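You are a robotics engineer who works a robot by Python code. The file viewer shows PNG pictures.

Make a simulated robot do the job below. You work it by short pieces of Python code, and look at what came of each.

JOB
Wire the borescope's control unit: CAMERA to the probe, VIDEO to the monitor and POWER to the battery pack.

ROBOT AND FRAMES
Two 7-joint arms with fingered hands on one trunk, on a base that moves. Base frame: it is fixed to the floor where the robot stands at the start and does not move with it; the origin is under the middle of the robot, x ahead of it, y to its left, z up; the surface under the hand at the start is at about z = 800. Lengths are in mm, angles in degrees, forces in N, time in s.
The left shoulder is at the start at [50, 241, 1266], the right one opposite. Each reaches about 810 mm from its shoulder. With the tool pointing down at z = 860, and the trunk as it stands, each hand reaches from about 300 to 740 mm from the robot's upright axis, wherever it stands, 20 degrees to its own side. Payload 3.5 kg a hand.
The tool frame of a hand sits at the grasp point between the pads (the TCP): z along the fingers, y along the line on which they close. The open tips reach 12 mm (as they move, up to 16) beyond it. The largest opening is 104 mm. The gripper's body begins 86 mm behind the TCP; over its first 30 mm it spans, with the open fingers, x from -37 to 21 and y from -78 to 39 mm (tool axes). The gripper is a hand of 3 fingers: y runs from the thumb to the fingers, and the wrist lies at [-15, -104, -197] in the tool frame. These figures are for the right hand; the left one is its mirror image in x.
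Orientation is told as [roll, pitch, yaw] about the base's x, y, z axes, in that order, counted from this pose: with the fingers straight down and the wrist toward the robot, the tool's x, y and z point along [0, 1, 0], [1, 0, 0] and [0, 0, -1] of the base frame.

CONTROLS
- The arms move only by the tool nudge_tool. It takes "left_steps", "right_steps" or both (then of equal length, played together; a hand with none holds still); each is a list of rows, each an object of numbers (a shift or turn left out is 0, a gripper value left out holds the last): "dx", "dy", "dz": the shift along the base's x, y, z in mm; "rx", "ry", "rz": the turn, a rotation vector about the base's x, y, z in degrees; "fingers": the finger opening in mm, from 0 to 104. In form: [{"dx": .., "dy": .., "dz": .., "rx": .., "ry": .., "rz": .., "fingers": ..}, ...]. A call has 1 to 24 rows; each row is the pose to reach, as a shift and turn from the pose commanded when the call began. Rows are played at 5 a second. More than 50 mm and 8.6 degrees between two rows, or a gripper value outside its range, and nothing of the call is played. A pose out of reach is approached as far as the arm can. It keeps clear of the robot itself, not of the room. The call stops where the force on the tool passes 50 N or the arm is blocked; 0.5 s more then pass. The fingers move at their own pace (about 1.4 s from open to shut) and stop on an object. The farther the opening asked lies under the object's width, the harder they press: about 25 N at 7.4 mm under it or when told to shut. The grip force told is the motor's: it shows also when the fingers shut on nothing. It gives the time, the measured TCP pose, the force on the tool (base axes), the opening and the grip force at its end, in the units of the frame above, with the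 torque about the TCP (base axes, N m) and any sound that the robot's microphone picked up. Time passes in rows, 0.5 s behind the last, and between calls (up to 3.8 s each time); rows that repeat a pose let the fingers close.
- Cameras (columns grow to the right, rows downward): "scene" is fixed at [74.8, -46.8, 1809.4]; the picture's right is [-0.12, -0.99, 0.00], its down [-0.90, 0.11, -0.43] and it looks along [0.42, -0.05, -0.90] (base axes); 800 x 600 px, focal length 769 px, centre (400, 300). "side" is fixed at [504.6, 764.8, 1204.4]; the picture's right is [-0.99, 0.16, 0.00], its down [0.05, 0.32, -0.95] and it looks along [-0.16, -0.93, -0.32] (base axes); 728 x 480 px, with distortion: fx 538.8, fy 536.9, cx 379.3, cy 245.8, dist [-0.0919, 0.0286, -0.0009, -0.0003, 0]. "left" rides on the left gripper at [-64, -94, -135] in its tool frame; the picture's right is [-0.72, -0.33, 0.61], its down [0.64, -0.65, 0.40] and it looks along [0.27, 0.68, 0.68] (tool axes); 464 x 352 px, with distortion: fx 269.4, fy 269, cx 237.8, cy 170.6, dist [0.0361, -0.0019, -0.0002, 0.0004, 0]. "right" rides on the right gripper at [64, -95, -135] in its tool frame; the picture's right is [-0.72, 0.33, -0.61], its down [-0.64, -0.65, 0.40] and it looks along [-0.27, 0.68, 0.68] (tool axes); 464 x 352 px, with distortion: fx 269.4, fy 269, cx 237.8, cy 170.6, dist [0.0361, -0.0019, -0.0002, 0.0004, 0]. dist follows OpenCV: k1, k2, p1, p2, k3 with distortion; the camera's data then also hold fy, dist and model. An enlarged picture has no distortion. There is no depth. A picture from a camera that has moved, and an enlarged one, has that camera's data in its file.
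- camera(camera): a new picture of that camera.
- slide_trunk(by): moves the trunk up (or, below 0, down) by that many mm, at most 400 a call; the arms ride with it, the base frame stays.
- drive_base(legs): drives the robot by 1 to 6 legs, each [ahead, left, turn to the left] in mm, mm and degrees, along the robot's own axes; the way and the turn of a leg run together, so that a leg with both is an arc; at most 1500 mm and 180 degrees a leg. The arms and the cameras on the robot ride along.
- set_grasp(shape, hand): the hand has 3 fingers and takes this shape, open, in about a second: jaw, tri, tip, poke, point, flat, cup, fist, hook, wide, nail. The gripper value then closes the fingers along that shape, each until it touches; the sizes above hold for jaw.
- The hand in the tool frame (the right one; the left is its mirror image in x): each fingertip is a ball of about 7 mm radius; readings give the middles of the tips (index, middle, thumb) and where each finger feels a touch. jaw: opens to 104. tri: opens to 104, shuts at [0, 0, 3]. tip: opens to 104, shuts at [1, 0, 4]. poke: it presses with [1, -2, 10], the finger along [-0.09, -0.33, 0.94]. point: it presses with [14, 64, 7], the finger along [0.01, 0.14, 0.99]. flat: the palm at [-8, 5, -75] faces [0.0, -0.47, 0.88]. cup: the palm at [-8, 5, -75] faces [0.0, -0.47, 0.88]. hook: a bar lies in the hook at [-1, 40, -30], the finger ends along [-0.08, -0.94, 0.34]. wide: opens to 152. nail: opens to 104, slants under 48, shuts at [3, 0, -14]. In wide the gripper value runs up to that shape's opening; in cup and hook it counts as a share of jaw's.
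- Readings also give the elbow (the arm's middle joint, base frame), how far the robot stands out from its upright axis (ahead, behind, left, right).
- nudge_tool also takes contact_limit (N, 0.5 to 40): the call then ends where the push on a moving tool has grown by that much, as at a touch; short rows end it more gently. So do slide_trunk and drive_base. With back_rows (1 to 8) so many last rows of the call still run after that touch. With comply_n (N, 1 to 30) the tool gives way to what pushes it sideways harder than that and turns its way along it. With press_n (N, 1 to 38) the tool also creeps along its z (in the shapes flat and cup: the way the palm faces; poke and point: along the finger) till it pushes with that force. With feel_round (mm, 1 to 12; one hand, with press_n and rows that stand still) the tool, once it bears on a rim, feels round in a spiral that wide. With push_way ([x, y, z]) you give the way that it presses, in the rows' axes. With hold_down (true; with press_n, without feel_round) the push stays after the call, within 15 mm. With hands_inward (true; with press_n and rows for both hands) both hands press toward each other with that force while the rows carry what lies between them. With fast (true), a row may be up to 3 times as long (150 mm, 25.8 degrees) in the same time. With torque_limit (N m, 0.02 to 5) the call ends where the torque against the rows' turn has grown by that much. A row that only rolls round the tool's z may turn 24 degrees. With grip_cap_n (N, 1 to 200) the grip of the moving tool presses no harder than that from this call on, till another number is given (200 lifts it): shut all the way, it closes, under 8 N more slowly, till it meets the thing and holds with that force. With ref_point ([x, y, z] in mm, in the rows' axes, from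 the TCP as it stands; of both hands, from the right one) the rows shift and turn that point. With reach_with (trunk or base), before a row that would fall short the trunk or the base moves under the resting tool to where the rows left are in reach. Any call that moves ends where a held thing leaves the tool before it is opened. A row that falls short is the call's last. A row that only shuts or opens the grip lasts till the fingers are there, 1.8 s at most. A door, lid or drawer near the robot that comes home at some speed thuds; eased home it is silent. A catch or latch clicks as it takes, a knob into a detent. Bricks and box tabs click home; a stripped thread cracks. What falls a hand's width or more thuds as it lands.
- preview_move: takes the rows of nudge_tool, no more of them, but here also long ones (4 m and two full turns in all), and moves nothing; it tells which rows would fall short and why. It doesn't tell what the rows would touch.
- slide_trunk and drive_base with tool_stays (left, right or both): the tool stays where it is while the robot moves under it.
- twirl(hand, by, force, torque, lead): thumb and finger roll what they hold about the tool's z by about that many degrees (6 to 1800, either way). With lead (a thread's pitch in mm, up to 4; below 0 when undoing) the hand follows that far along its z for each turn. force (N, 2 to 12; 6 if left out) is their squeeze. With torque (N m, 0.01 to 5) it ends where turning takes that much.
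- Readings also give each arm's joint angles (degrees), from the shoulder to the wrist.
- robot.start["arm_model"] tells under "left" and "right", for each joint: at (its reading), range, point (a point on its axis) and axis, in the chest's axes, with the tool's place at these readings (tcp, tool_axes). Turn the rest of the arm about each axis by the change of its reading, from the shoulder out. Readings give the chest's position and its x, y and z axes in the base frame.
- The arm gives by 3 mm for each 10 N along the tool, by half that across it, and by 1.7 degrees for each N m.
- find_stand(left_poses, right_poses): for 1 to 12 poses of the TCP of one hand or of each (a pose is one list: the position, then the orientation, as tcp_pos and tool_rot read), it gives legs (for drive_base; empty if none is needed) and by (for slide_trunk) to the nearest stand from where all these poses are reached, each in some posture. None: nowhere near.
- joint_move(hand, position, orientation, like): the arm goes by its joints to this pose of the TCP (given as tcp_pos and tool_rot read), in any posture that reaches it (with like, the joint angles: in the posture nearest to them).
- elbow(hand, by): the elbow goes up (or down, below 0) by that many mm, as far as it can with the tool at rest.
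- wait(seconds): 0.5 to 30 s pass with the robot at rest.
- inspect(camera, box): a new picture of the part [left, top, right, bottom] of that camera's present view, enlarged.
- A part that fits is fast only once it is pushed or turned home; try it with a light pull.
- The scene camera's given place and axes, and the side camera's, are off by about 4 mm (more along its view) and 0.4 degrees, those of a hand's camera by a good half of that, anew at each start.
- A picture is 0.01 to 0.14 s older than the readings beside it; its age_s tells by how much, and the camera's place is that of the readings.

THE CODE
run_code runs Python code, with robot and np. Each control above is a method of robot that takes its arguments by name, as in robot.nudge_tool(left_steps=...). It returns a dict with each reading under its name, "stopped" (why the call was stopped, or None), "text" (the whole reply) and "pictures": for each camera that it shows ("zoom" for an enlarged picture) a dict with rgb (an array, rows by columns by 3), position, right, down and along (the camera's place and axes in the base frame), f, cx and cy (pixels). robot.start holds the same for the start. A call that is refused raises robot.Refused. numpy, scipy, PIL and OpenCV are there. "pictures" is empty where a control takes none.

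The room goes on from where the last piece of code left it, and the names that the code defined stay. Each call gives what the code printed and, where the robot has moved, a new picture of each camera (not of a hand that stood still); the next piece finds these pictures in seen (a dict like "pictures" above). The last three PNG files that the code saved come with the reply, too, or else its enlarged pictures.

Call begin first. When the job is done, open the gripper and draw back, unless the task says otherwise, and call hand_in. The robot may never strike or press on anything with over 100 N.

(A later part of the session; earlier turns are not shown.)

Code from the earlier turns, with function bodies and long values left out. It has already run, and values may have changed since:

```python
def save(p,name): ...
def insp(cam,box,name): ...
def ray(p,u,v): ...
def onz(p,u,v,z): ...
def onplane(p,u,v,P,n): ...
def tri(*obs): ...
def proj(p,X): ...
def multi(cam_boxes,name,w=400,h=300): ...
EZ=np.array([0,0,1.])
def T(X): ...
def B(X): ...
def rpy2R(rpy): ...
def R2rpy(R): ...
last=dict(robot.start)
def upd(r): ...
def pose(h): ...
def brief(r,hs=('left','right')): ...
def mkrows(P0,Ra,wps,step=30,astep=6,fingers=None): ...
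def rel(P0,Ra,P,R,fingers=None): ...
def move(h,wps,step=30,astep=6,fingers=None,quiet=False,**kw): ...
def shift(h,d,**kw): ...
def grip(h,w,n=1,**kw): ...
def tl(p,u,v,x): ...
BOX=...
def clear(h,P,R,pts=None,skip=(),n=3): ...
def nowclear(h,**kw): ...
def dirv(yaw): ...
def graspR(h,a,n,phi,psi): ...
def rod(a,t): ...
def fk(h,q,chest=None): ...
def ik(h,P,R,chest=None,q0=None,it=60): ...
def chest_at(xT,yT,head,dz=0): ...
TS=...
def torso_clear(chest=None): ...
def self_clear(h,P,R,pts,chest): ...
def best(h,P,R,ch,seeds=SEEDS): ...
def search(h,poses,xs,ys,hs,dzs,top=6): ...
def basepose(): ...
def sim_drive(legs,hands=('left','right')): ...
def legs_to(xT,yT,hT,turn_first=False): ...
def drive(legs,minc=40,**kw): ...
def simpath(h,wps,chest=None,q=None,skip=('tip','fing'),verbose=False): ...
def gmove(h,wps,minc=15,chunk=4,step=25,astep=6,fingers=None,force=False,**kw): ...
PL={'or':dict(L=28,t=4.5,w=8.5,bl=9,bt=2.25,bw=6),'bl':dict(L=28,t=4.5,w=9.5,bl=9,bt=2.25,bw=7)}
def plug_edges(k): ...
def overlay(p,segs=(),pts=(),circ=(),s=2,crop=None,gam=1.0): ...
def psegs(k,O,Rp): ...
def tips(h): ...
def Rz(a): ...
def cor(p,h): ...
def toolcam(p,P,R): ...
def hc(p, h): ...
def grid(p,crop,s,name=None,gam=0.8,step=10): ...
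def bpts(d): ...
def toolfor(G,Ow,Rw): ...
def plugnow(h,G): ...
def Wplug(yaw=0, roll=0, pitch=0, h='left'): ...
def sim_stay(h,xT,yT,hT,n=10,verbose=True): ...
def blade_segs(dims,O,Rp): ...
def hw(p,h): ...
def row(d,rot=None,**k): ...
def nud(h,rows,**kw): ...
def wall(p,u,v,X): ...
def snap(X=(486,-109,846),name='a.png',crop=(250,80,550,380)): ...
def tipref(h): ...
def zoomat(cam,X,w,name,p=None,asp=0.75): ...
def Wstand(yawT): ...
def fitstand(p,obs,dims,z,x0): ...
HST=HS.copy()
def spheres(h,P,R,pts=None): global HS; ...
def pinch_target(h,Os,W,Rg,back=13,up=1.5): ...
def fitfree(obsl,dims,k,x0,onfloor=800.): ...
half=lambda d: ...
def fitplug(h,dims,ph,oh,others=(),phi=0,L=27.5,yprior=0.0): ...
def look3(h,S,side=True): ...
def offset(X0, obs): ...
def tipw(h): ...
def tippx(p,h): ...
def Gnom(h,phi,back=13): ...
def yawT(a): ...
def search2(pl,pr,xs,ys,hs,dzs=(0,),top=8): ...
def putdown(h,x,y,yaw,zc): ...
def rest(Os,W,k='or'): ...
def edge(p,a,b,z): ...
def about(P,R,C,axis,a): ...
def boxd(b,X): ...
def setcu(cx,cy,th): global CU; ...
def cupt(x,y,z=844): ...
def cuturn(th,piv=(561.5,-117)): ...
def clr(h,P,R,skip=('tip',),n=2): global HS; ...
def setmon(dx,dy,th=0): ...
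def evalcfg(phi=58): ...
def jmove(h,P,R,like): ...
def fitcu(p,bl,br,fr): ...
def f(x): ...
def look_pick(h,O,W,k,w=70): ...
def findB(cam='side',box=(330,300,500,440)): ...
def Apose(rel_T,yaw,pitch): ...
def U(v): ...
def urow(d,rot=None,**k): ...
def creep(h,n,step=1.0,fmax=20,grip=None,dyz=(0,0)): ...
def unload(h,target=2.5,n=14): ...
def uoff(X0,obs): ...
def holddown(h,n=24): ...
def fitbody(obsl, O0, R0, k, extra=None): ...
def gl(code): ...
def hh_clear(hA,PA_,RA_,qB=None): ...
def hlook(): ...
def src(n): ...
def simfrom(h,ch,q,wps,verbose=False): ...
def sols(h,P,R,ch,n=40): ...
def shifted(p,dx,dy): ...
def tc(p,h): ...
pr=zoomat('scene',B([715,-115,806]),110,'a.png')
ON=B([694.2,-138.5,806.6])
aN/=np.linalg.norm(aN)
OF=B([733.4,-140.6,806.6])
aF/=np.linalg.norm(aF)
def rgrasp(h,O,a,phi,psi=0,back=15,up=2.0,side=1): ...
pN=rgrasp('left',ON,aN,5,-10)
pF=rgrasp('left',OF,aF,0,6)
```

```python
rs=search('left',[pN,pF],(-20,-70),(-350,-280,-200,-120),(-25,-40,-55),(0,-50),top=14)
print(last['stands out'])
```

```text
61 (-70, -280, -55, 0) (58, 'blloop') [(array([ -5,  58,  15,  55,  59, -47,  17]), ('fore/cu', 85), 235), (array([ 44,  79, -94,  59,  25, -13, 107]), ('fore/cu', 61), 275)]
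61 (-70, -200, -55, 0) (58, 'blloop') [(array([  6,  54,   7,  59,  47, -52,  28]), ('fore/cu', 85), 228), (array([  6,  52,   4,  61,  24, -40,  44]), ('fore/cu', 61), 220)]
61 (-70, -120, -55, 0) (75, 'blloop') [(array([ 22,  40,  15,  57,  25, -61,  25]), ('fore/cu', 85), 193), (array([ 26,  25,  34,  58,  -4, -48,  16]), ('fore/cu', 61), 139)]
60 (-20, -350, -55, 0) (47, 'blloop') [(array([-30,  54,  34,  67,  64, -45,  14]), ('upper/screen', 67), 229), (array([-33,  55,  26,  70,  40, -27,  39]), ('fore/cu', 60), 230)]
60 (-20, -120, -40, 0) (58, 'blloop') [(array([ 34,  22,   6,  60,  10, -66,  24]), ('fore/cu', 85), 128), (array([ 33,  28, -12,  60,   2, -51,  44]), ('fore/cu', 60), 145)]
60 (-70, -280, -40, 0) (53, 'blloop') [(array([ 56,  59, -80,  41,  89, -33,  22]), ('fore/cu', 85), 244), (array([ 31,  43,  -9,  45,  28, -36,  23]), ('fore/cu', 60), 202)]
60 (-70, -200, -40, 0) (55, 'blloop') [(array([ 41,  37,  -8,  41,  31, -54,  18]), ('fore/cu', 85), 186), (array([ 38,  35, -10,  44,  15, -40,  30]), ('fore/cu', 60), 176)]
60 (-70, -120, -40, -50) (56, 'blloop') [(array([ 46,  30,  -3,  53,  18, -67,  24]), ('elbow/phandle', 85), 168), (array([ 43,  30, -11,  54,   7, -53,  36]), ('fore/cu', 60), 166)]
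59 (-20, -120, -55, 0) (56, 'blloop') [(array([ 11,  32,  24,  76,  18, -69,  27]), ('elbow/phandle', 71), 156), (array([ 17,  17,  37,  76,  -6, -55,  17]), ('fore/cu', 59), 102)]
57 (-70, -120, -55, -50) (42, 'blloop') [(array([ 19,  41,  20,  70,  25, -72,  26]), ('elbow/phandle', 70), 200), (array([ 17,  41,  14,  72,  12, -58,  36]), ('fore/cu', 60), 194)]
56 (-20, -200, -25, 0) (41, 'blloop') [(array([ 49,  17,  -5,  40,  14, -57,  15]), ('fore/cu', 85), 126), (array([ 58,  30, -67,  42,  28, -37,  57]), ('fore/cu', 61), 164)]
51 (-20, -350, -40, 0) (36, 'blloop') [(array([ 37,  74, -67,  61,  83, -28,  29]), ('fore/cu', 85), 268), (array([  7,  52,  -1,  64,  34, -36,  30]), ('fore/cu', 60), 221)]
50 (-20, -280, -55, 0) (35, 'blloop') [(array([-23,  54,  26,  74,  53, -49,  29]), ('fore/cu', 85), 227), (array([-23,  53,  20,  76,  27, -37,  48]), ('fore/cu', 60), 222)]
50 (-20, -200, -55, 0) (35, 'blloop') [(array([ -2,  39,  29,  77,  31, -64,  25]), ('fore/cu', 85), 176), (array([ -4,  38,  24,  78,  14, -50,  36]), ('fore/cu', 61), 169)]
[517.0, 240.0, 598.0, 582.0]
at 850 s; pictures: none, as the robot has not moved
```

```python
SP=cupt(-71.5,0); print(SP)
for phi in (50,58):
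  for roll in (0,20,35):
    pp_=toolfor(Gnom('left',phi,16),B(SP),Wplug(-12,roll,0,'left')); pq_=toolfor(Gnom('left',phi,16),B(cupt(-71.5-22,0)),Wplug(-12,roll,0,'left'))
    print(phi,roll,clear('left',*pp_,None,skip=('tip',),n=4),clear('left',*pq_,None,skip=('tip',),n=3))
pp_=toolfor(Gnom('left',55,16),B(SP),Wplug(-12,20,0,'left'))
for yw in (65,30):
    hp=(B(cupt(-5,-60,902)),yawT(yw)); print('hold yaw',yw)
    rs=search2([pp_],[hp],(-50,-110),(-370,-280,-200,-120),(-10,5,19,32),(0,),top=6)
```

```text
[ 489.5 -134.8  844. ]
50 0 [('fing/table', 3), ('fing/cu', 16), ('hand/table', 21), ('fing/orcam', 27)] [('fing/table', 3), ('hand/table', 21), ('fing/cu', 38)]
50 20 [('fing/orcam', 14), ('fing/table', 15), ('fing/cu', 16), ('hand/orcam', 30)] [('fing/table', 15), ('fing/orcam', 31), ('fing/cu', 38)]
50 35 [('fing/orcam', 12), ('fing/cu', 16), ('fing/table', 25), ('hand/orcam', 37)] [('fing/table', 25), ('fing/orcam', 27), ('fing/cu', 38)]
58 0 [('fing/table', 3), ('fing/cu', 17), ('hand/table', 21), ('fing/orcam', 34)] [('fing/table', 3), ('hand/table', 21), ('fing/cu', 39)]
58 20 [('fing/table', 12), ('fing/cu', 17), ('fing/orcam', 22), ('hand/table', 39)] [('fing/table', 12), ('fing/orcam', 36), ('hand/table', 39)]
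58 35 [('fing/cu', 17), ('fing/orcam', 20), ('fing/table', 20), ('hand/orcam', 45)] [('fing/table', 20), ('fing/orcam', 32), ('fing/cu', 39)]
hold yaw 65
62 (-50, -370, 32, 0) (47, 'blloop') [(array([ 55,   8, -74,  52,  77, -33, 122]), ('fore/screen', 114), 83), (array([ 75,  37, -90,  77,  69, -38,  13]), ('fore/screen', 83), 197)]
58 (-50, -280, 32, 0) (43, 'blloop') [(array([ 53,   2, -80,  57,  58, -31, 145]), ('fore/screen', 114), 59), (array([ 72,  53, -89,  90,  70, -36,   9]), ('fore/screen', 81), 234)]
53 (-50, -280, 19, 0) (44, 'blloop') [(array([ 39,  16, -58,  76,  40, -41, 152]), ('fore/screen', 114), 84), (array([ 74,  31, -88,  72,  79, -40,  -5]), ('fore/screen', 53), 180)]
50 (-50, -370, 19, 0) (54, 'blloop') [(array([ 41,  25, -57,  73,  58, -37, 136]), ('fore/screen', 114), 127), (array([ 75,  14, -88,  55,  79, -40,  -6]), ('fore/screen', 50), 132)]
39 (-50, -200, 32, 0) (48, 'blloop') [(array([ 51,  -7, -82,  55,  44, -32, 159]), ('fore/screen', 114), 25), (array([ 69,  66, -88,  96,  78, -33,  -1]), ('fore/screen', 76), 243)]
34 (-50, -200, 19, 0) (45, 'blloop') [(array([ 37,   6, -60,  74,  27, -43, 161]), ('fore/screen', 114), 39), (array([ 72,  44, -86,  81,  83, -39, -12]), ('fore/screen', 48), 212)]
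hold yaw 30
62 (-50, -370, 32, 0) (47, 'blloop') [(array([ 55,   8, -74,  52,  77, -33, 122]), ('fore/screen', 114), 83), (array([ 78,  34, -96,  85,  40, -56,  72]), ('fore/screen', 68), 188)]
58 (-50, -280, 32, 0) (43, 'blloop') [(array([ 53,   2, -80,  57,  58, -31, 145]), ('fore/screen', 114), 59), (array([ 75,  50, -95,  99,  37, -55,  71]), ('fore/screen', 66), 216)]
49 (-50, -280, 19, 0) (44, 'blloop') [(array([ 39,  16, -58,  76,  40, -41, 152]), ('fore/screen', 114), 84), (array([ 77,  30, -96,  83,  43, -51,  61]), ('fore/screen', 49), 177)]
46 (-50, -370, 19, 0) (54, 'blloop') [(array([ 41,  25, -57,  73,  58, -37, 136]), ('fore/screen', 114), 127), (array([ 79,  12, -96,  65,  47, -51,  60]), ('fore/screen', 46), 129)]
39 (-50, -200, 32, 0) (48, 'blloop') [(array([ 51,  -7, -82,  55,  44, -32, 159]), ('fore/screen', 114), 25), (array([ 71,  64, -93, 107,  37, -50,  67]), ('fore/screen', 61), 220)]
34 (-50, -200, 19, 0) (45, 'blloop') [(array([ 37,   6, -60,  74,  27, -43, 161]), ('fore/screen', 114), 39), (array([ 75,  43, -94,  93,  43, -49,  57]), ('fore/screen', 45), 211)]
at 850 s; pictures: none, as the robot has not moved
```

```python
def local(ahead,left,z):
    p,hd=basepose(); return p+Rz(hd)@np.array([ahead,left,0.])+z*EZ
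p_,hd_=basepose(); hT=hd_+16.6
r=jmove('right',local(380,-400,1170),yawT(hT+25),[75,70,-60,115,80,-80,20])
P,R=pose('left')
print(simpath('left',[(local(400,330,1190),yawT(hT+30))]))
print(simpath('left',[(local(420,330,1190),yawT(hT+10))]))
```

```text
target q [ 76.  99. -52. 120. 103. -68.  -1.] 0.1811821055701486
joint path ('fing/blloop', 180)
t=853 stopped=None
 right T=[-102.4 -472.2 1170.7] rpy=[  0.   -0.2 -22.7] F(T)=[-0.1  0.5  0.9] M=[np.float64(0.0), np.float64(-0.02), np.float64(0.01)] w=20.1 g=0.0 q=[ 75  99 -51 120 104 -68  -1]
(('hand/rod', 137), ('fing/rod', 116), np.float64(0.0), array([ -6, 122,  28, 134,  85, -75,  90]))
(('hand/rod', 122), ('fing/rod', 97), np.float64(0.0), array([  0, 122,  18, 129,  88, -59,  65]))
at 853 s; pictures: scene, right, side
```

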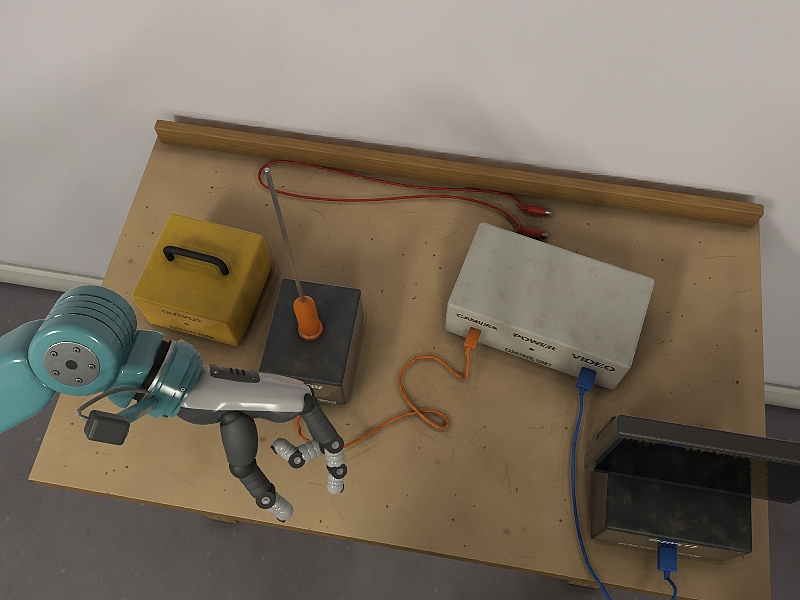

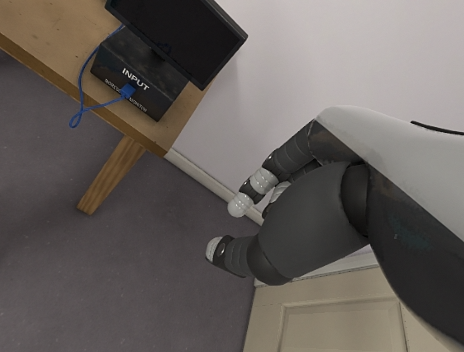

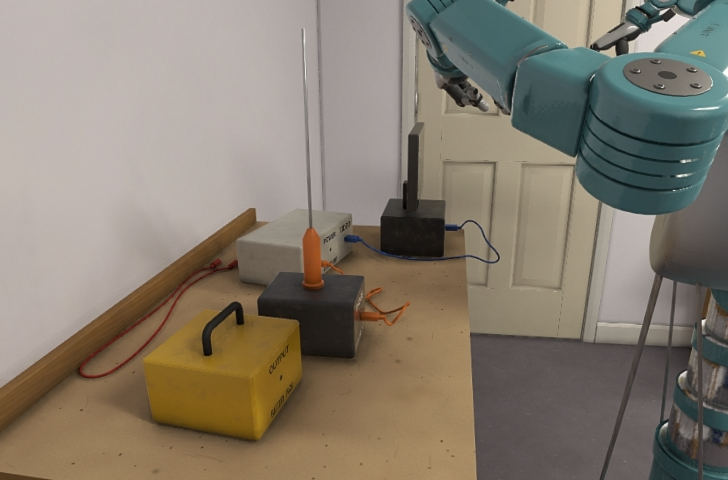

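```python
tgt=(local(450,290,1165),yawT(hT+15)); print(T(tgt[0]),simpath('left',[tgt]))
r=gmove('left',[tgt],minc=60)
L=legs_to(-200,-200,-42,turn_first=False); print(L, sim_drive(L))
```

```text
[ 313.5   82.8 1165. ] (('hand/rod', 128), ('fing/rod', 106), np.float64(0.2), array([  71,   56,  -39,  127,   58, -111,   64]))
sim (('hand/rod', 128), ('fing/rod', 106), np.float64(0.2), array([  71,   56,  -39,  127,   58, -111,   64]))
t=857 stopped=None
 left T=[ 314.    82.  1167.4] rpy=[ -0.3  -0.2 -32.4] F(T)=[ 0.8  0.2 -0.1] M=[np.float64(0.03), np.float64(-0.02), np.float64(0.01)] w=30.4 g=0.1 q=[  76   58  -44  127   61 -109   66]
 clear [('fing/rod', 106), ('hand/rod', 128), ('tip/rod', 139)] elbow [ 225.4  367.7 1223.8]
[[155.46626742821314, -216.84921874066575, 0.0], [0.0, 0.0, -11.0]] {'left': ('tip/screen', 84), 'right': ('tip/blloop', 389), 'torso': ('blloop', 147)}
at 857 s; pictures: scene, left, side
```

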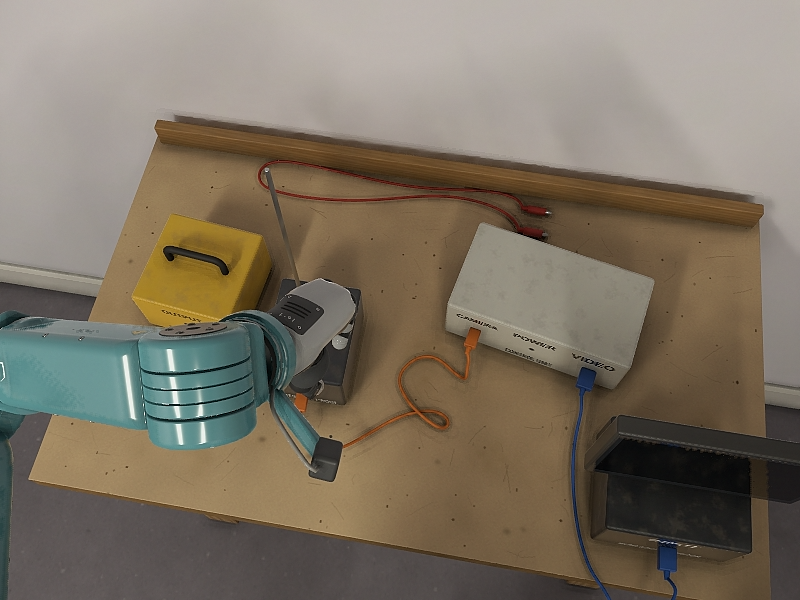

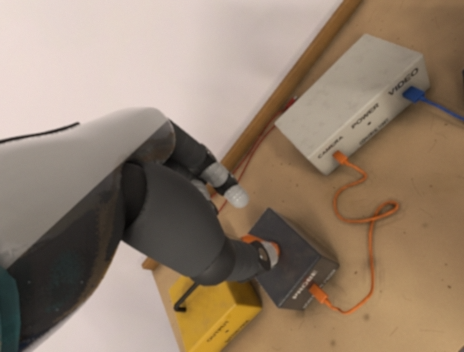

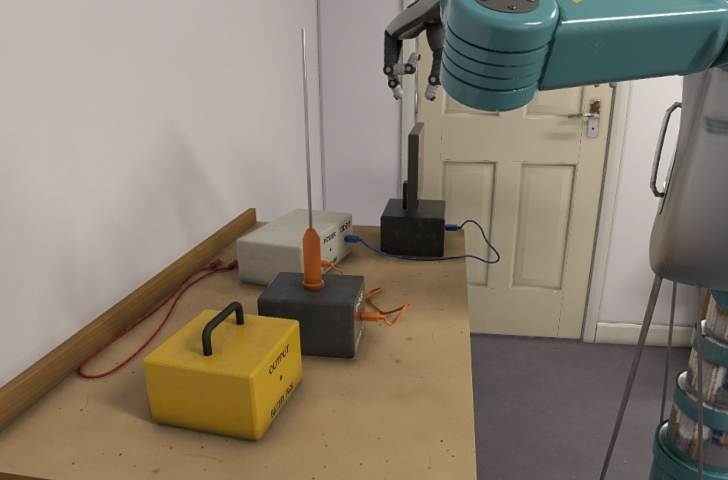

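```python
r=drive(L,minc=60)
L2=legs_to(-60,-210,-42); print(L2,sim_drive(L2))
r=drive(L2,minc=45)
brief(last)
pre=(pN[0]+B([-20,10,230]),pN[1])
print(simpath('left',[(B([560,-150,1130]),pN[1]),pre,(pN[0]+B([0,0,100]),None),pN] if False else [(B([560,-150,1130]),pN[1]),pre,pN],verbose=False))
```

```text
legs [[ 155.5 -216.8    0. ]
 [   0.     0.   -11. ]] {'left': ('tip/screen', 84), 'right': ('tip/blloop', 389), 'torso': ('blloop', 147)}
base [-198.7 -202.6    0. ] -42.3 None
[[107.5588902718379, 87.87951573644364, 0.0]] {'left': ('elbow/rod', 81), 'right': ('upper/blloop', 443), 'torso': ('blloop', 43)}
legs [[107.6  87.9   0. ]] {'left': ('elbow/rod', 81), 'right': ('upper/blloop', 443), 'torso': ('blloop', 43)}
NOT DRIVEN
t=860 stopped=None
 left T=[ 329.  -286.  1168.1] rpy=[ -0.1  -0.2 -43.5] F(T)=[-0.3  0.2 -0.6] M=[np.float64(0.01), np.float64(-0.02), np.float64(-0.01)] w=30.4 g=0.1 q=[  75   58  -44  127   61 -109   66]
 right T=[-186.1 -750.  1170.3] rpy=[  0.1  -0.1 -33.8] F(T)=[-0.1  0.3  0.4] M=[np.float64(-0.03), np.float64(0.0), np.float64(0.02)] w=20.1 g=0.1 q=[ 75  99 -51 120 104 -68  -1]
(('hand/cu', -15), ('fing/cu', -45), np.float64(95.1), array([ 62,  36, -59,   6,  80, -35,   4]))
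at 860 s; pictures: scene, right, left, side
```

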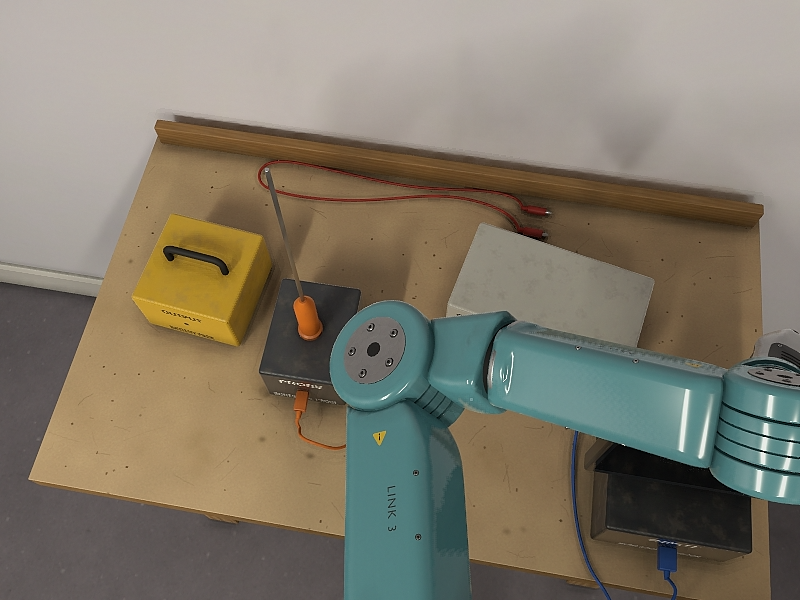

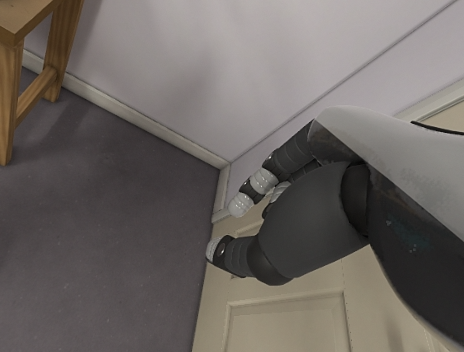

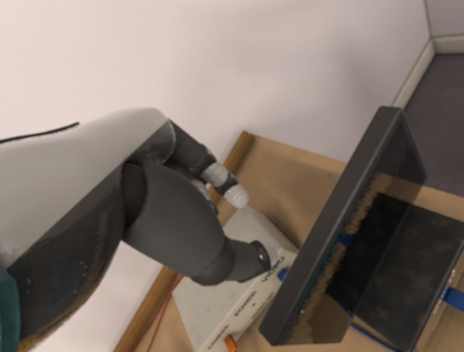

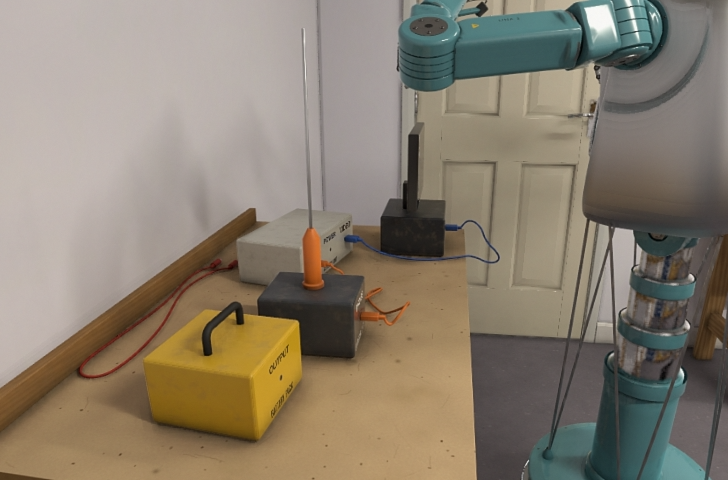

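```python
L2=legs_to(-65,-205,-42)
r=drive(L2,minc=40)
brief(last)
pre=(pN[0]+B([-20,10,230]),pN[1])
print(simpath('left',[(B([560,-200,1150]),pN[1]),pre,(pN[0]+B([0,0,100]),pN[1]),pN],verbose=True))
```

```text
legs [[100.5  88.2   0. ]] {'left': ('elbow/rod', 77), 'right': ('upper/blloop', 446), 'torso': ('blloop', 46)}
base [ -64.7 -200.9    0. ] -42.0 None
t=862 stopped=None
 left T=[ 464.  -287.3 1168. ] rpy=[ -0.3  -0.3 -43.3] F(T)=[ 0.4  0.4 -0.6] M=[np.float64(-0.01), np.float64(-0.02), np.float64(-0.04)] w=30.4 g=0.0 q=[  75   58  -44  127   61 -109   66]
 right T=[ -51.4 -752.4 1170.5] rpy=[  0.1  -0.1 -33.8] F(T)=[ 0.5 -0.  -0.2] M=[np.float64(0.0), np.float64(-0.01), np.float64(0.02)] w=20.1 g=0.0 q=[ 75  99 -51 120 104 -68  -1]
[ 480.  -272.8 1165. ] [  74   61  -43  125   62 -108   67] 0 ('elbow/rod', 62) ('tip/screen', 151) [ 427.2   24.  1223.1]
[ 496.  -258.2 1162. ] [  73   63  -42  122   62 -107   67] 0 ('elbow/rod', 50) ('tip/screen', 163) [ 423.4   36.9 1224.2]
[ 512.  -243.7 1159. ] [  72   66  -41  120   63 -106   67] 0 ('elbow/rod', 40) ('tip/screen', 175) [ 419.7   48.1 1225.7]
[ 528.  -229.1 1156. ] [  71   67  -40  116   64 -105   67] 0 ('elbow/rod', 32) ('tip/screen', 188) [ 416.2   57.5 1227.3]
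[ 544.  -214.6 1153. ] [  70   69  -40  113   65 -105   67] 0 ('elbow/rod', 26) ('tip/screen', 201) [ 413.2   65.  1228.9]
[ 560. -200. 1150.] [  70   70  -39  109   65 -104   67] 0 ('elbow/rod', 22) ('fing/wall', 193) [ 410.9   70.5 1230.3]
[ 574.5 -189.1 1136.5] [  67   72  -40  107   65 -100   64] 0 ('elbow/rod', 15) ('fing/wall', 179) [ 405.9   80.6 1229.8]
[ 589.  -178.2 1123. ] [ 65  74 -40 105  65 -96  62] 0 ('elbow/rod', 11) ('fing/wall', 164) [ 401.5   88.8 1229.6]
[ 603.5 -167.3 1109.5] [ 63  75 -40 102  64 -92  59] 0 ('elbow/rod', 8) ('fing/wall', 150) [ 397.9   95.1 1229.4]
[ 618.  -156.4 1096. ] [ 61  76 -41  99  64 -88  57] 0 ('elbow/rod', 7) ('fing/wall', 135) [ 395.2   99.5 1228.8]
[ 632.5 -145.5 1082.4] [ 59  77 -41  96  65 -84  54] 0 ('elbow/rod', 7) ('fing/wall', 121) [ 393.4  102.2 1227.7]
[ 647.  -134.6 1068.9] [ 58  77 -42  92  65 -81  51] 0 ('elbow/rod', 7) ('fing/wall', 106) [ 392.6  103.1 1225.7]
[ 661.5 -123.7 1055.4] [ 57  77 -42  88  65 -78  48] 0 ('elbow/rod', 7) ('fing/wall', 92) [ 392.7  102.2 1222.9]
[ 676.  -112.8 1041.9] [ 56  76 -43  83  65 -75  45] 0 ('elbow/rod', 8) ('fing/wall', 77) [ 393.6   99.7 1219.1]
[ 679.3 -114.4 1020.2] [ 54  75 -44  82  64 -72  45] 0 ('elbow/rod', 10) ('fing/wall', 74) [ 394.2   96.9 1212.6]
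[ 682.7 -116.1  998.6] [ 52  74 -44  80  63 -69  45] 0 ('elbow/rod', 12) ('fing/wall', 71) [ 395.    92.9 1205.2]
[ 686.  -117.8  976.9] [ 51  72 -45  78  62 -66  45] 0 ('elbow/rod', 15) ('fing/wall', 67) [ 396.    87.9 1197.2]
[ 689.3 -119.4  955.2] [ 49  70 -46  75  62 -63  45] 0 ('elbow/rod', 19) ('fing/wall', 64) [ 397.    81.9 1188.4]
[ 692.7 -121.1  933.6] [ 48  68 -47  72  61 -61  44] 0 ('elbow/rod', 25) ('tip/cu', 54) [ 398.    74.7 1179. ]
[ 696.  -122.8  911.9] [ 48  66 -47  69  60 -58  43] 0 ('elbow/rod', 31) ('tip/cu', 45) [ 398.8   66.2 1169.2]
[ 696.  -122.8  886.9] [ 46  64 -48  66  59 -55  43] 0 ('elbow/rod', 38) ('fing/cu', 37) [ 398.    59.6 1158.9]
[ 696.  -122.8  861.9] [ 45  61 -49  62  59 -52  42] 0 ('elbow/rod', 45) ('fing/cu', 31) [ 397.1   51.3 1148. ]
[ 696.  -122.8  836.9] [ 44  58 -49  57  58 -48  40] 0 ('hand/cu', 43) ('fing/cu', 23) [ 395.9   40.9 1136.6]
[ 696.  -122.8  811.9] [ 44  55 -50  52  59 -45  38] 0 ('hand/cu', 21) ('tip/table', 0) [ 394.6   27.8 1124.8]
(('elbow/rod', 7), ('tip/table', 0), np.float64(0.0), array([ 44,  55, -50,  52,  59, -45,  38]))
at 862 s; pictures: scene, right, left, side
```

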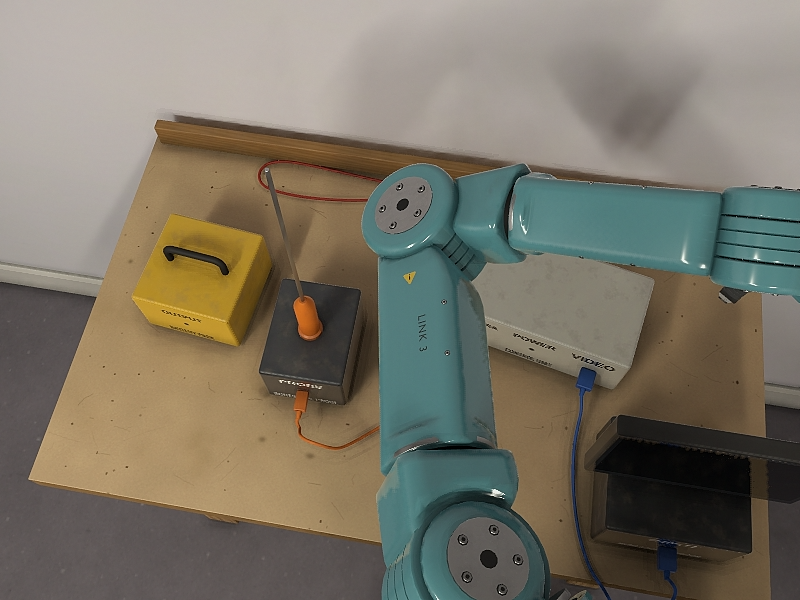

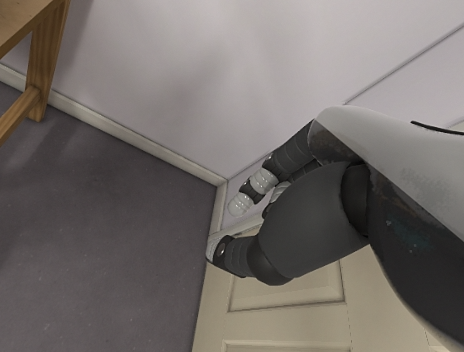

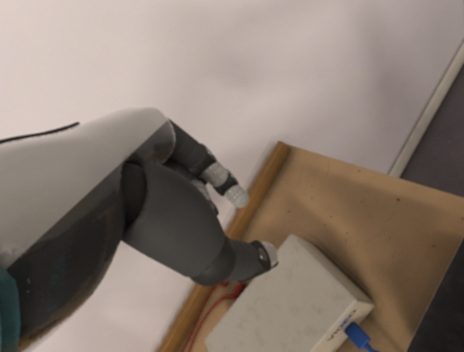

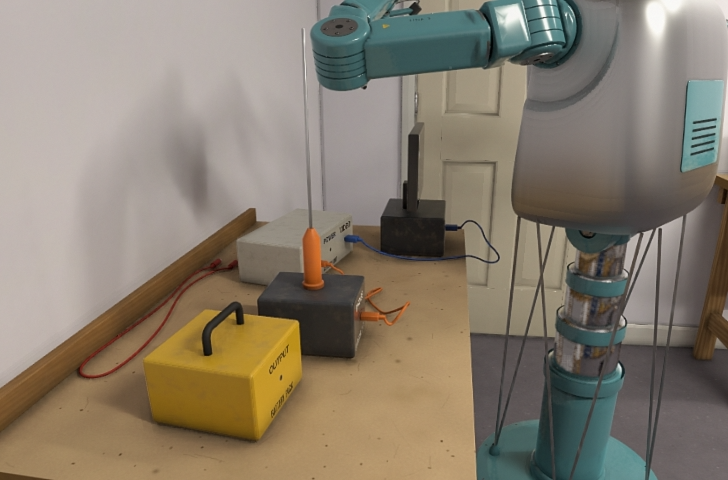

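```python
L2=legs_to(-65,-285,-42)
r=drive(L2,minc=40)
r=gmove('left',[(B([600,-260,1100]),pN[1])],minc=50)
r=upd(robot.elbow(hand='left',by=-60)); brief(r,('left',)); print(T(r['left_elbow']),nowclear('left'))
print(simpath('left',[pre,(pN[0]+B([0,0,100]),pN[1]),pN],verbose=True))
```

```text
legs [[ 56.1 -62.7   0. ]] {'left': ('elbow/rod', 83), 'right': ('upper/blloop', 445), 'torso': ('blloop', 44)}
base [ -62.1 -286.3    0. ] -42.0 None
sim (('elbow/rod', 85), ('tip/screen', 148), np.float64(0.0), array([ 62,  74, -41, 103,  63, -91,  61]))
t=866 stopped=None
 left T=[ 601.  -260.8 1098.8] rpy=[ -5.2  10.1 -20.1] F(T)=[-0.2 -1.1 -0.4] M=[np.float64(0.0), np.float64(0.03), np.float64(-0.01)] w=30.4 g=0.1 q=[ 66  75 -46 102  64 -90  61]
 clear [('elbow/rod', 84), ('upper/rod', 94), ('fore/rod', 104)] elbow [ 398.1    9.7 1233.2]
t=867 stopped=None
 left T=[ 600.  -260.2 1098.9] rpy=[ -5.2  10.  -20. ] F(T)=[-0.7 -0.3  0. ] M=[np.float64(-0.01), np.float64(-0.02), np.float64(-0.03)] w=30.4 g=0.1 q=[  47   64  -18  102   54 -101   55]
[ 398.7  -14.9 1177.9] [('elbow/rod', 107), ('upper/rod', 117), ('fore/rod', 127)]
[ 609.5 -241.8 1091.8] [ 43  67 -15 101  56 -97  53] 0 ('elbow/rod', 94) ('fing/wall', 144) [ 393.6   -0.4 1182.2]
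[ 619.  -223.4 1084.7] [ 39  70 -13  99  57 -94  51] 0 ('elbow/rod', 84) ('fing/wall', 134) [ 387.5   12.9 1187.3]
[ 628.5 -204.9 1077.5] [ 35  73 -11  97  59 -90  49] 0 ('elbow/rod', 76) ('fing/wall', 125) [ 381.8   24.5 1193.1]
[ 638.  -186.5 1070.4] [ 31  75  -9  95  61 -86  46] 0 ('elbow/rod', 70) ('fing/wall', 115) [ 376.5   34.5 1199.4]
[ 647.5 -168.1 1063.3] [ 26  77  -7  92  63 -82  44] 0 ('elbow/rod', 66) ('fing/wall', 106) [ 371.9   42.7 1205.5]
[ 657.  -149.6 1056.2] [ 22  78  -5  89  65 -79  41] 0 ('elbow/rod', 63) ('fing/wall', 96) [ 368.3   48.8 1210.9]
[ 666.5 -131.2 1049. ] [ 19  80  -3  86  67 -76  37] 0 ('elbow/rod', 61) ('fing/wall', 87) [ 365.7   52.9 1214.5]
[ 676.  -112.8 1041.9] [ 16  80  -1  82  68 -73  33] 0 ('elbow/rod', 61) ('fing/wall', 77) [ 364.2   54.9 1215.5]
[ 679.3 -114.4 1020.2] [ 17  78  -3  80  66 -71  33] 0 ('elbow/rod', 64) ('fing/wall', 74) [ 365.    50.6 1203.2]
[ 682.7 -116.1  998.6] [ 18  75  -5  79  64 -70  32] 0 ('elbow/rod', 67) ('fing/wall', 71) [ 365.7   45.5 1190.8]
[ 686.  -117.8  976.9] [ 19  73  -7  76  62 -68  31] 0 ('elbow/rod', 72) ('fing/wall', 67) [ 366.3   39.4 1178.4]
[ 689.3 -119.4  955.2] [ 20  70  -9  74  61 -66  30] 0 ('elbow/rod', 77) ('fing/wall', 64) [ 367.    32.3 1166.3]
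[ 692.7 -121.1  933.6] [ 22  67 -10  71  59 -64  29] 0 ('hand/wall', 77) ('tip/cu', 54) [ 367.7   24.2 1154.5]
[ 696.  -122.8  911.9] [ 23  65 -12  67  57 -62  27] 0 ('hand/wall', 73) ('tip/cu', 45) [ 368.6   14.9 1143.2]
[ 696.  -122.8  886.9] [ 23  62 -13  64  56 -59  26] 0 ('hand/wall', 73) ('fing/cu', 37) [ 367.4    7.6 1132.1]
[ 696.  -122.8  861.9] [ 24  60 -14  60  55 -56  24] 0 ('hand/cu', 65) ('fing/cu', 31) [ 366.6   -1.4 1121.2]
[ 696.  -122.8  836.9] [ 25  57 -15  56  54 -53  22] 0 ('hand/cu', 43) ('fing/cu', 23) [ 366.3  -12.5 1110.7]
[ 696.  -122.8  811.9] [ 27  54 -16  50  54 -49  18] 0 ('hand/cu', 21) ('tip/table', 0) [ 367.   -26.2 1101.1]
(('hand/cu', 21), ('tip/table', 0), np.float64(0.1), array([ 27,  54, -16,  50,  54, -49,  18]))
at 867 s; pictures: scene, right, left, side
```

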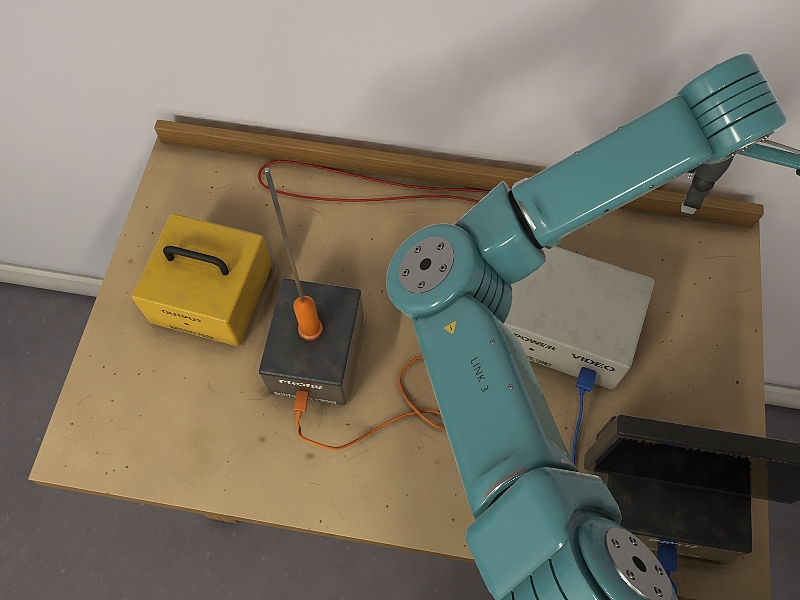

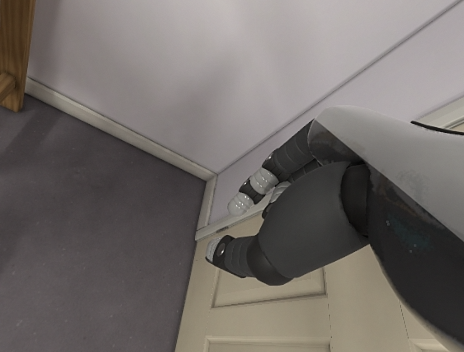

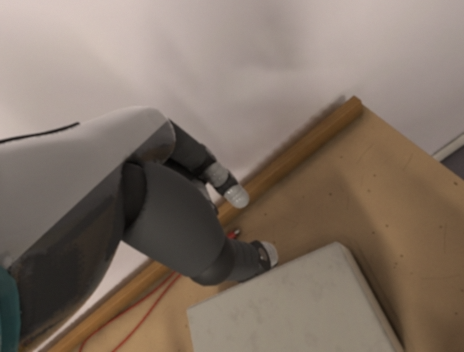

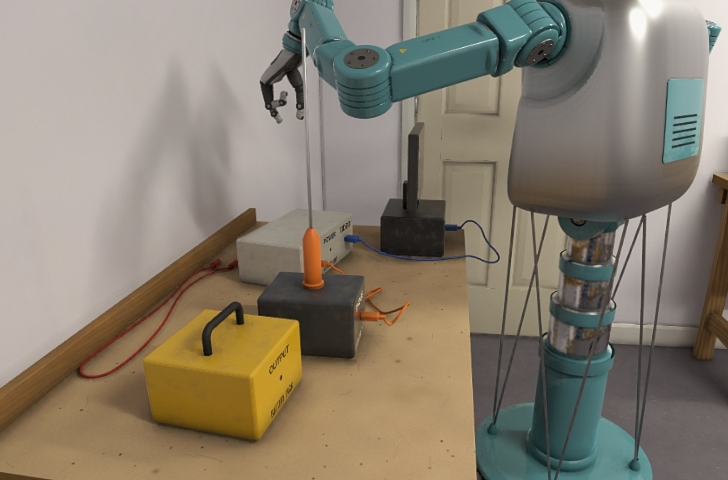

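```python
r=gmove('left',[(B([680,-190,980]),pN[1]),(pN[0]+B([0,0,110]),pN[1]),(pN[0]+B([0,0,45]),pN[1])],minc=40,fingers=22)
WN=np.stack([aN,np.cross(EZ,aN),EZ],1)
upd(robot.wait(seconds=0.5))
print(last['left_fingertips'])
pa,pb,pc=look_pick('left',ON,WN,'rd',w=70)
```

```text
sim (('hand/cu', 60), ('fing/cu', 28), np.float64(0.0), array([ 25,  60, -16,  60,  56, -55,  24]))
t=872 stopped=None
 left T=[ 696.6 -122.7  857.5] rpy=[ -4.9  10.1 -20. ] F(T)=[-0.2 -0.2 -0.4] M=[np.float64(0.02), np.float64(-0.03), np.float64(0.0)] w=22.0 g=0.2 q=[ 25  59 -15  59  55 -55  24]
 clear [('fing/cu', 29), ('tip/cu', 40), ('tip/table', 46)] elbow [ 369.7   -2.2 1120.1]
[[1.2, 18.3, 3.6], [8.7, -4.3, -47.0], [0.0, -19.4, 2.8]]
at 872 s; pictures: scene, left, side, a.png, b.png, c.png
```

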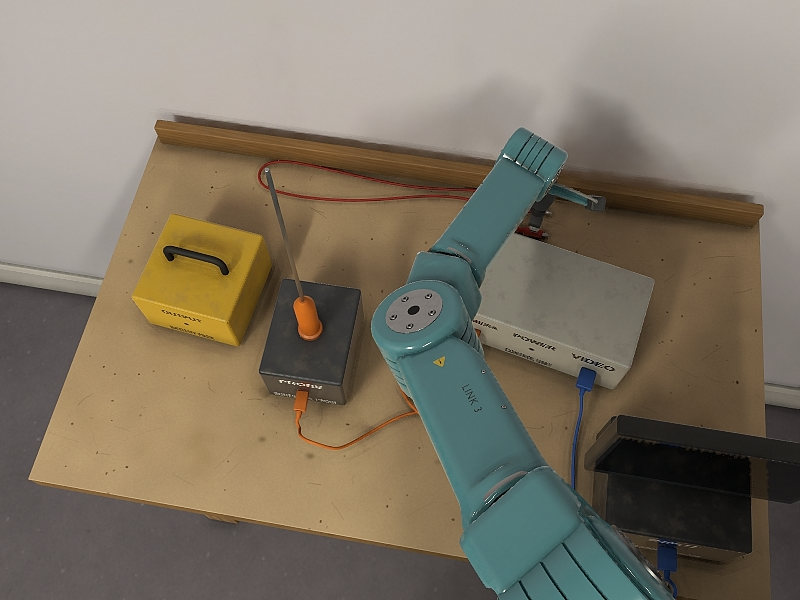

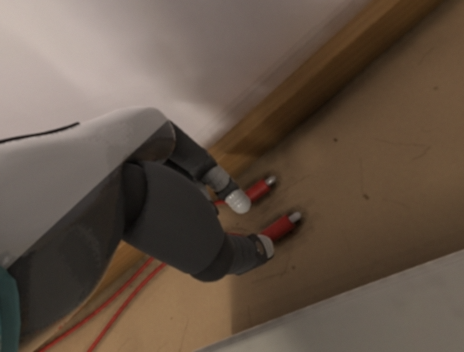

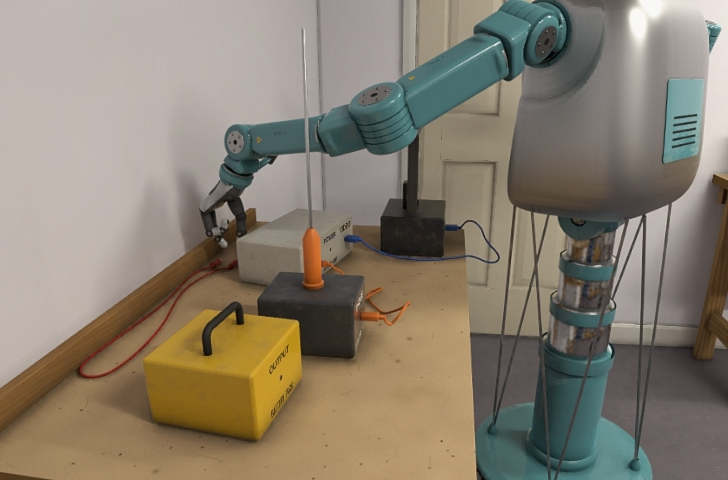

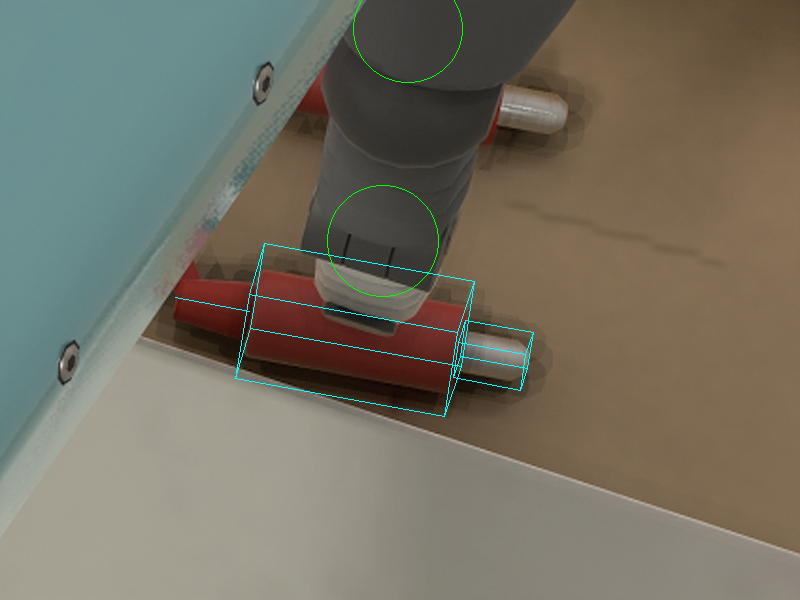

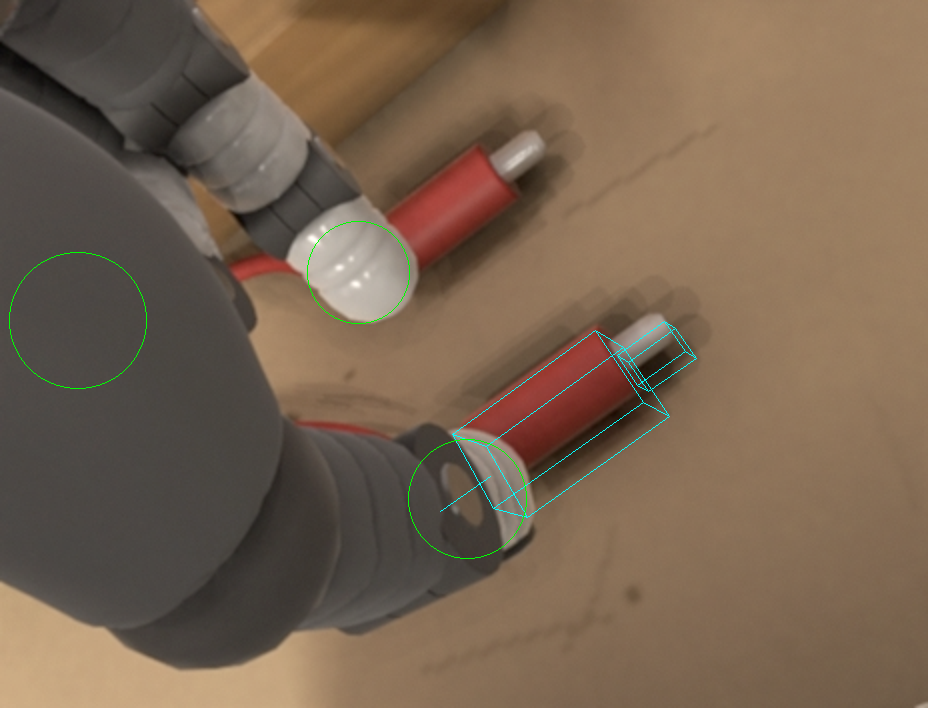

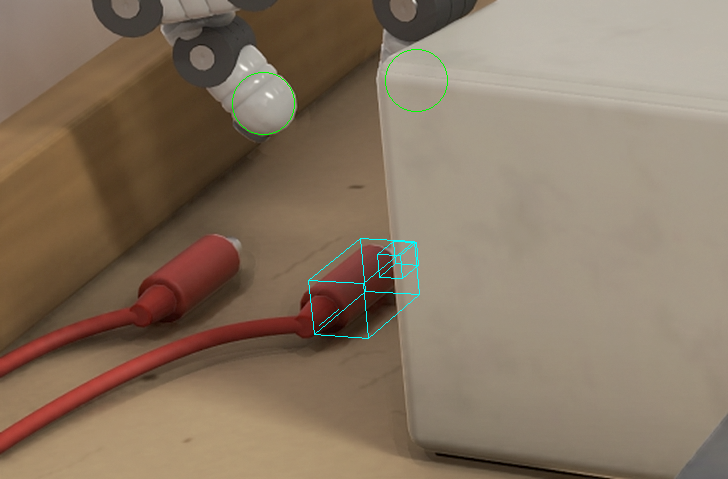

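```python
q_=hw(pb,'left'); X1=onz(q_,618/2,355/2,806.6); X2=onz(q_,660/2,321/2,806.6); print(T(X1),T(X2))
ON2=B([696,-137,806.6])
pN=rgrasp('left',ON2,aN,0,-4,back=15,up=2.5); print(clear('left',*pN,None,skip=('tip',),n=4))
r=gmove('left',[(pN[0]+B([0,0,35]),pN[1]),(pN[0]+B([0,0,13]),pN[1])],minc=12,step=10,astep=3,fingers=20,contact_limit=4)
upd(robot.wait(seconds=0.5))
pa,pb,pc=look_pick('left',ON2,WN,'rd',w=60)
```

```text
[ 698.  -138.3  806.6] [ 698.1 -146.7  806.6]
[('fing/table', 14), ('hand/cu', 17), ('fing/cu', 18), ('fing/rail', 29)]
sim (('hand/cu', 27), ('tip/table', 15), np.float64(0.0), array([ 21,  57, -17,  62,  43, -48,  33]))
t=875 stopped=None
 left T=[ 697.5 -121.5  825.6] rpy=[  0.    4.  -19.3] F(T)=[-0.2 -0.8 -0.3] M=[np.float64(0.02), np.float64(-0.01), np.float64(-0.02)] w=20.1 g=0.1 q=[ 20  57 -17  62  44 -48  32]
 clear [('tip/table', 15), ('fing/cu', 19), ('fing/table', 27)] elbow [ 355.    -4.5 1104.6]
at 875 s; pictures: scene, left, side, a.png, b.png, c.png
```

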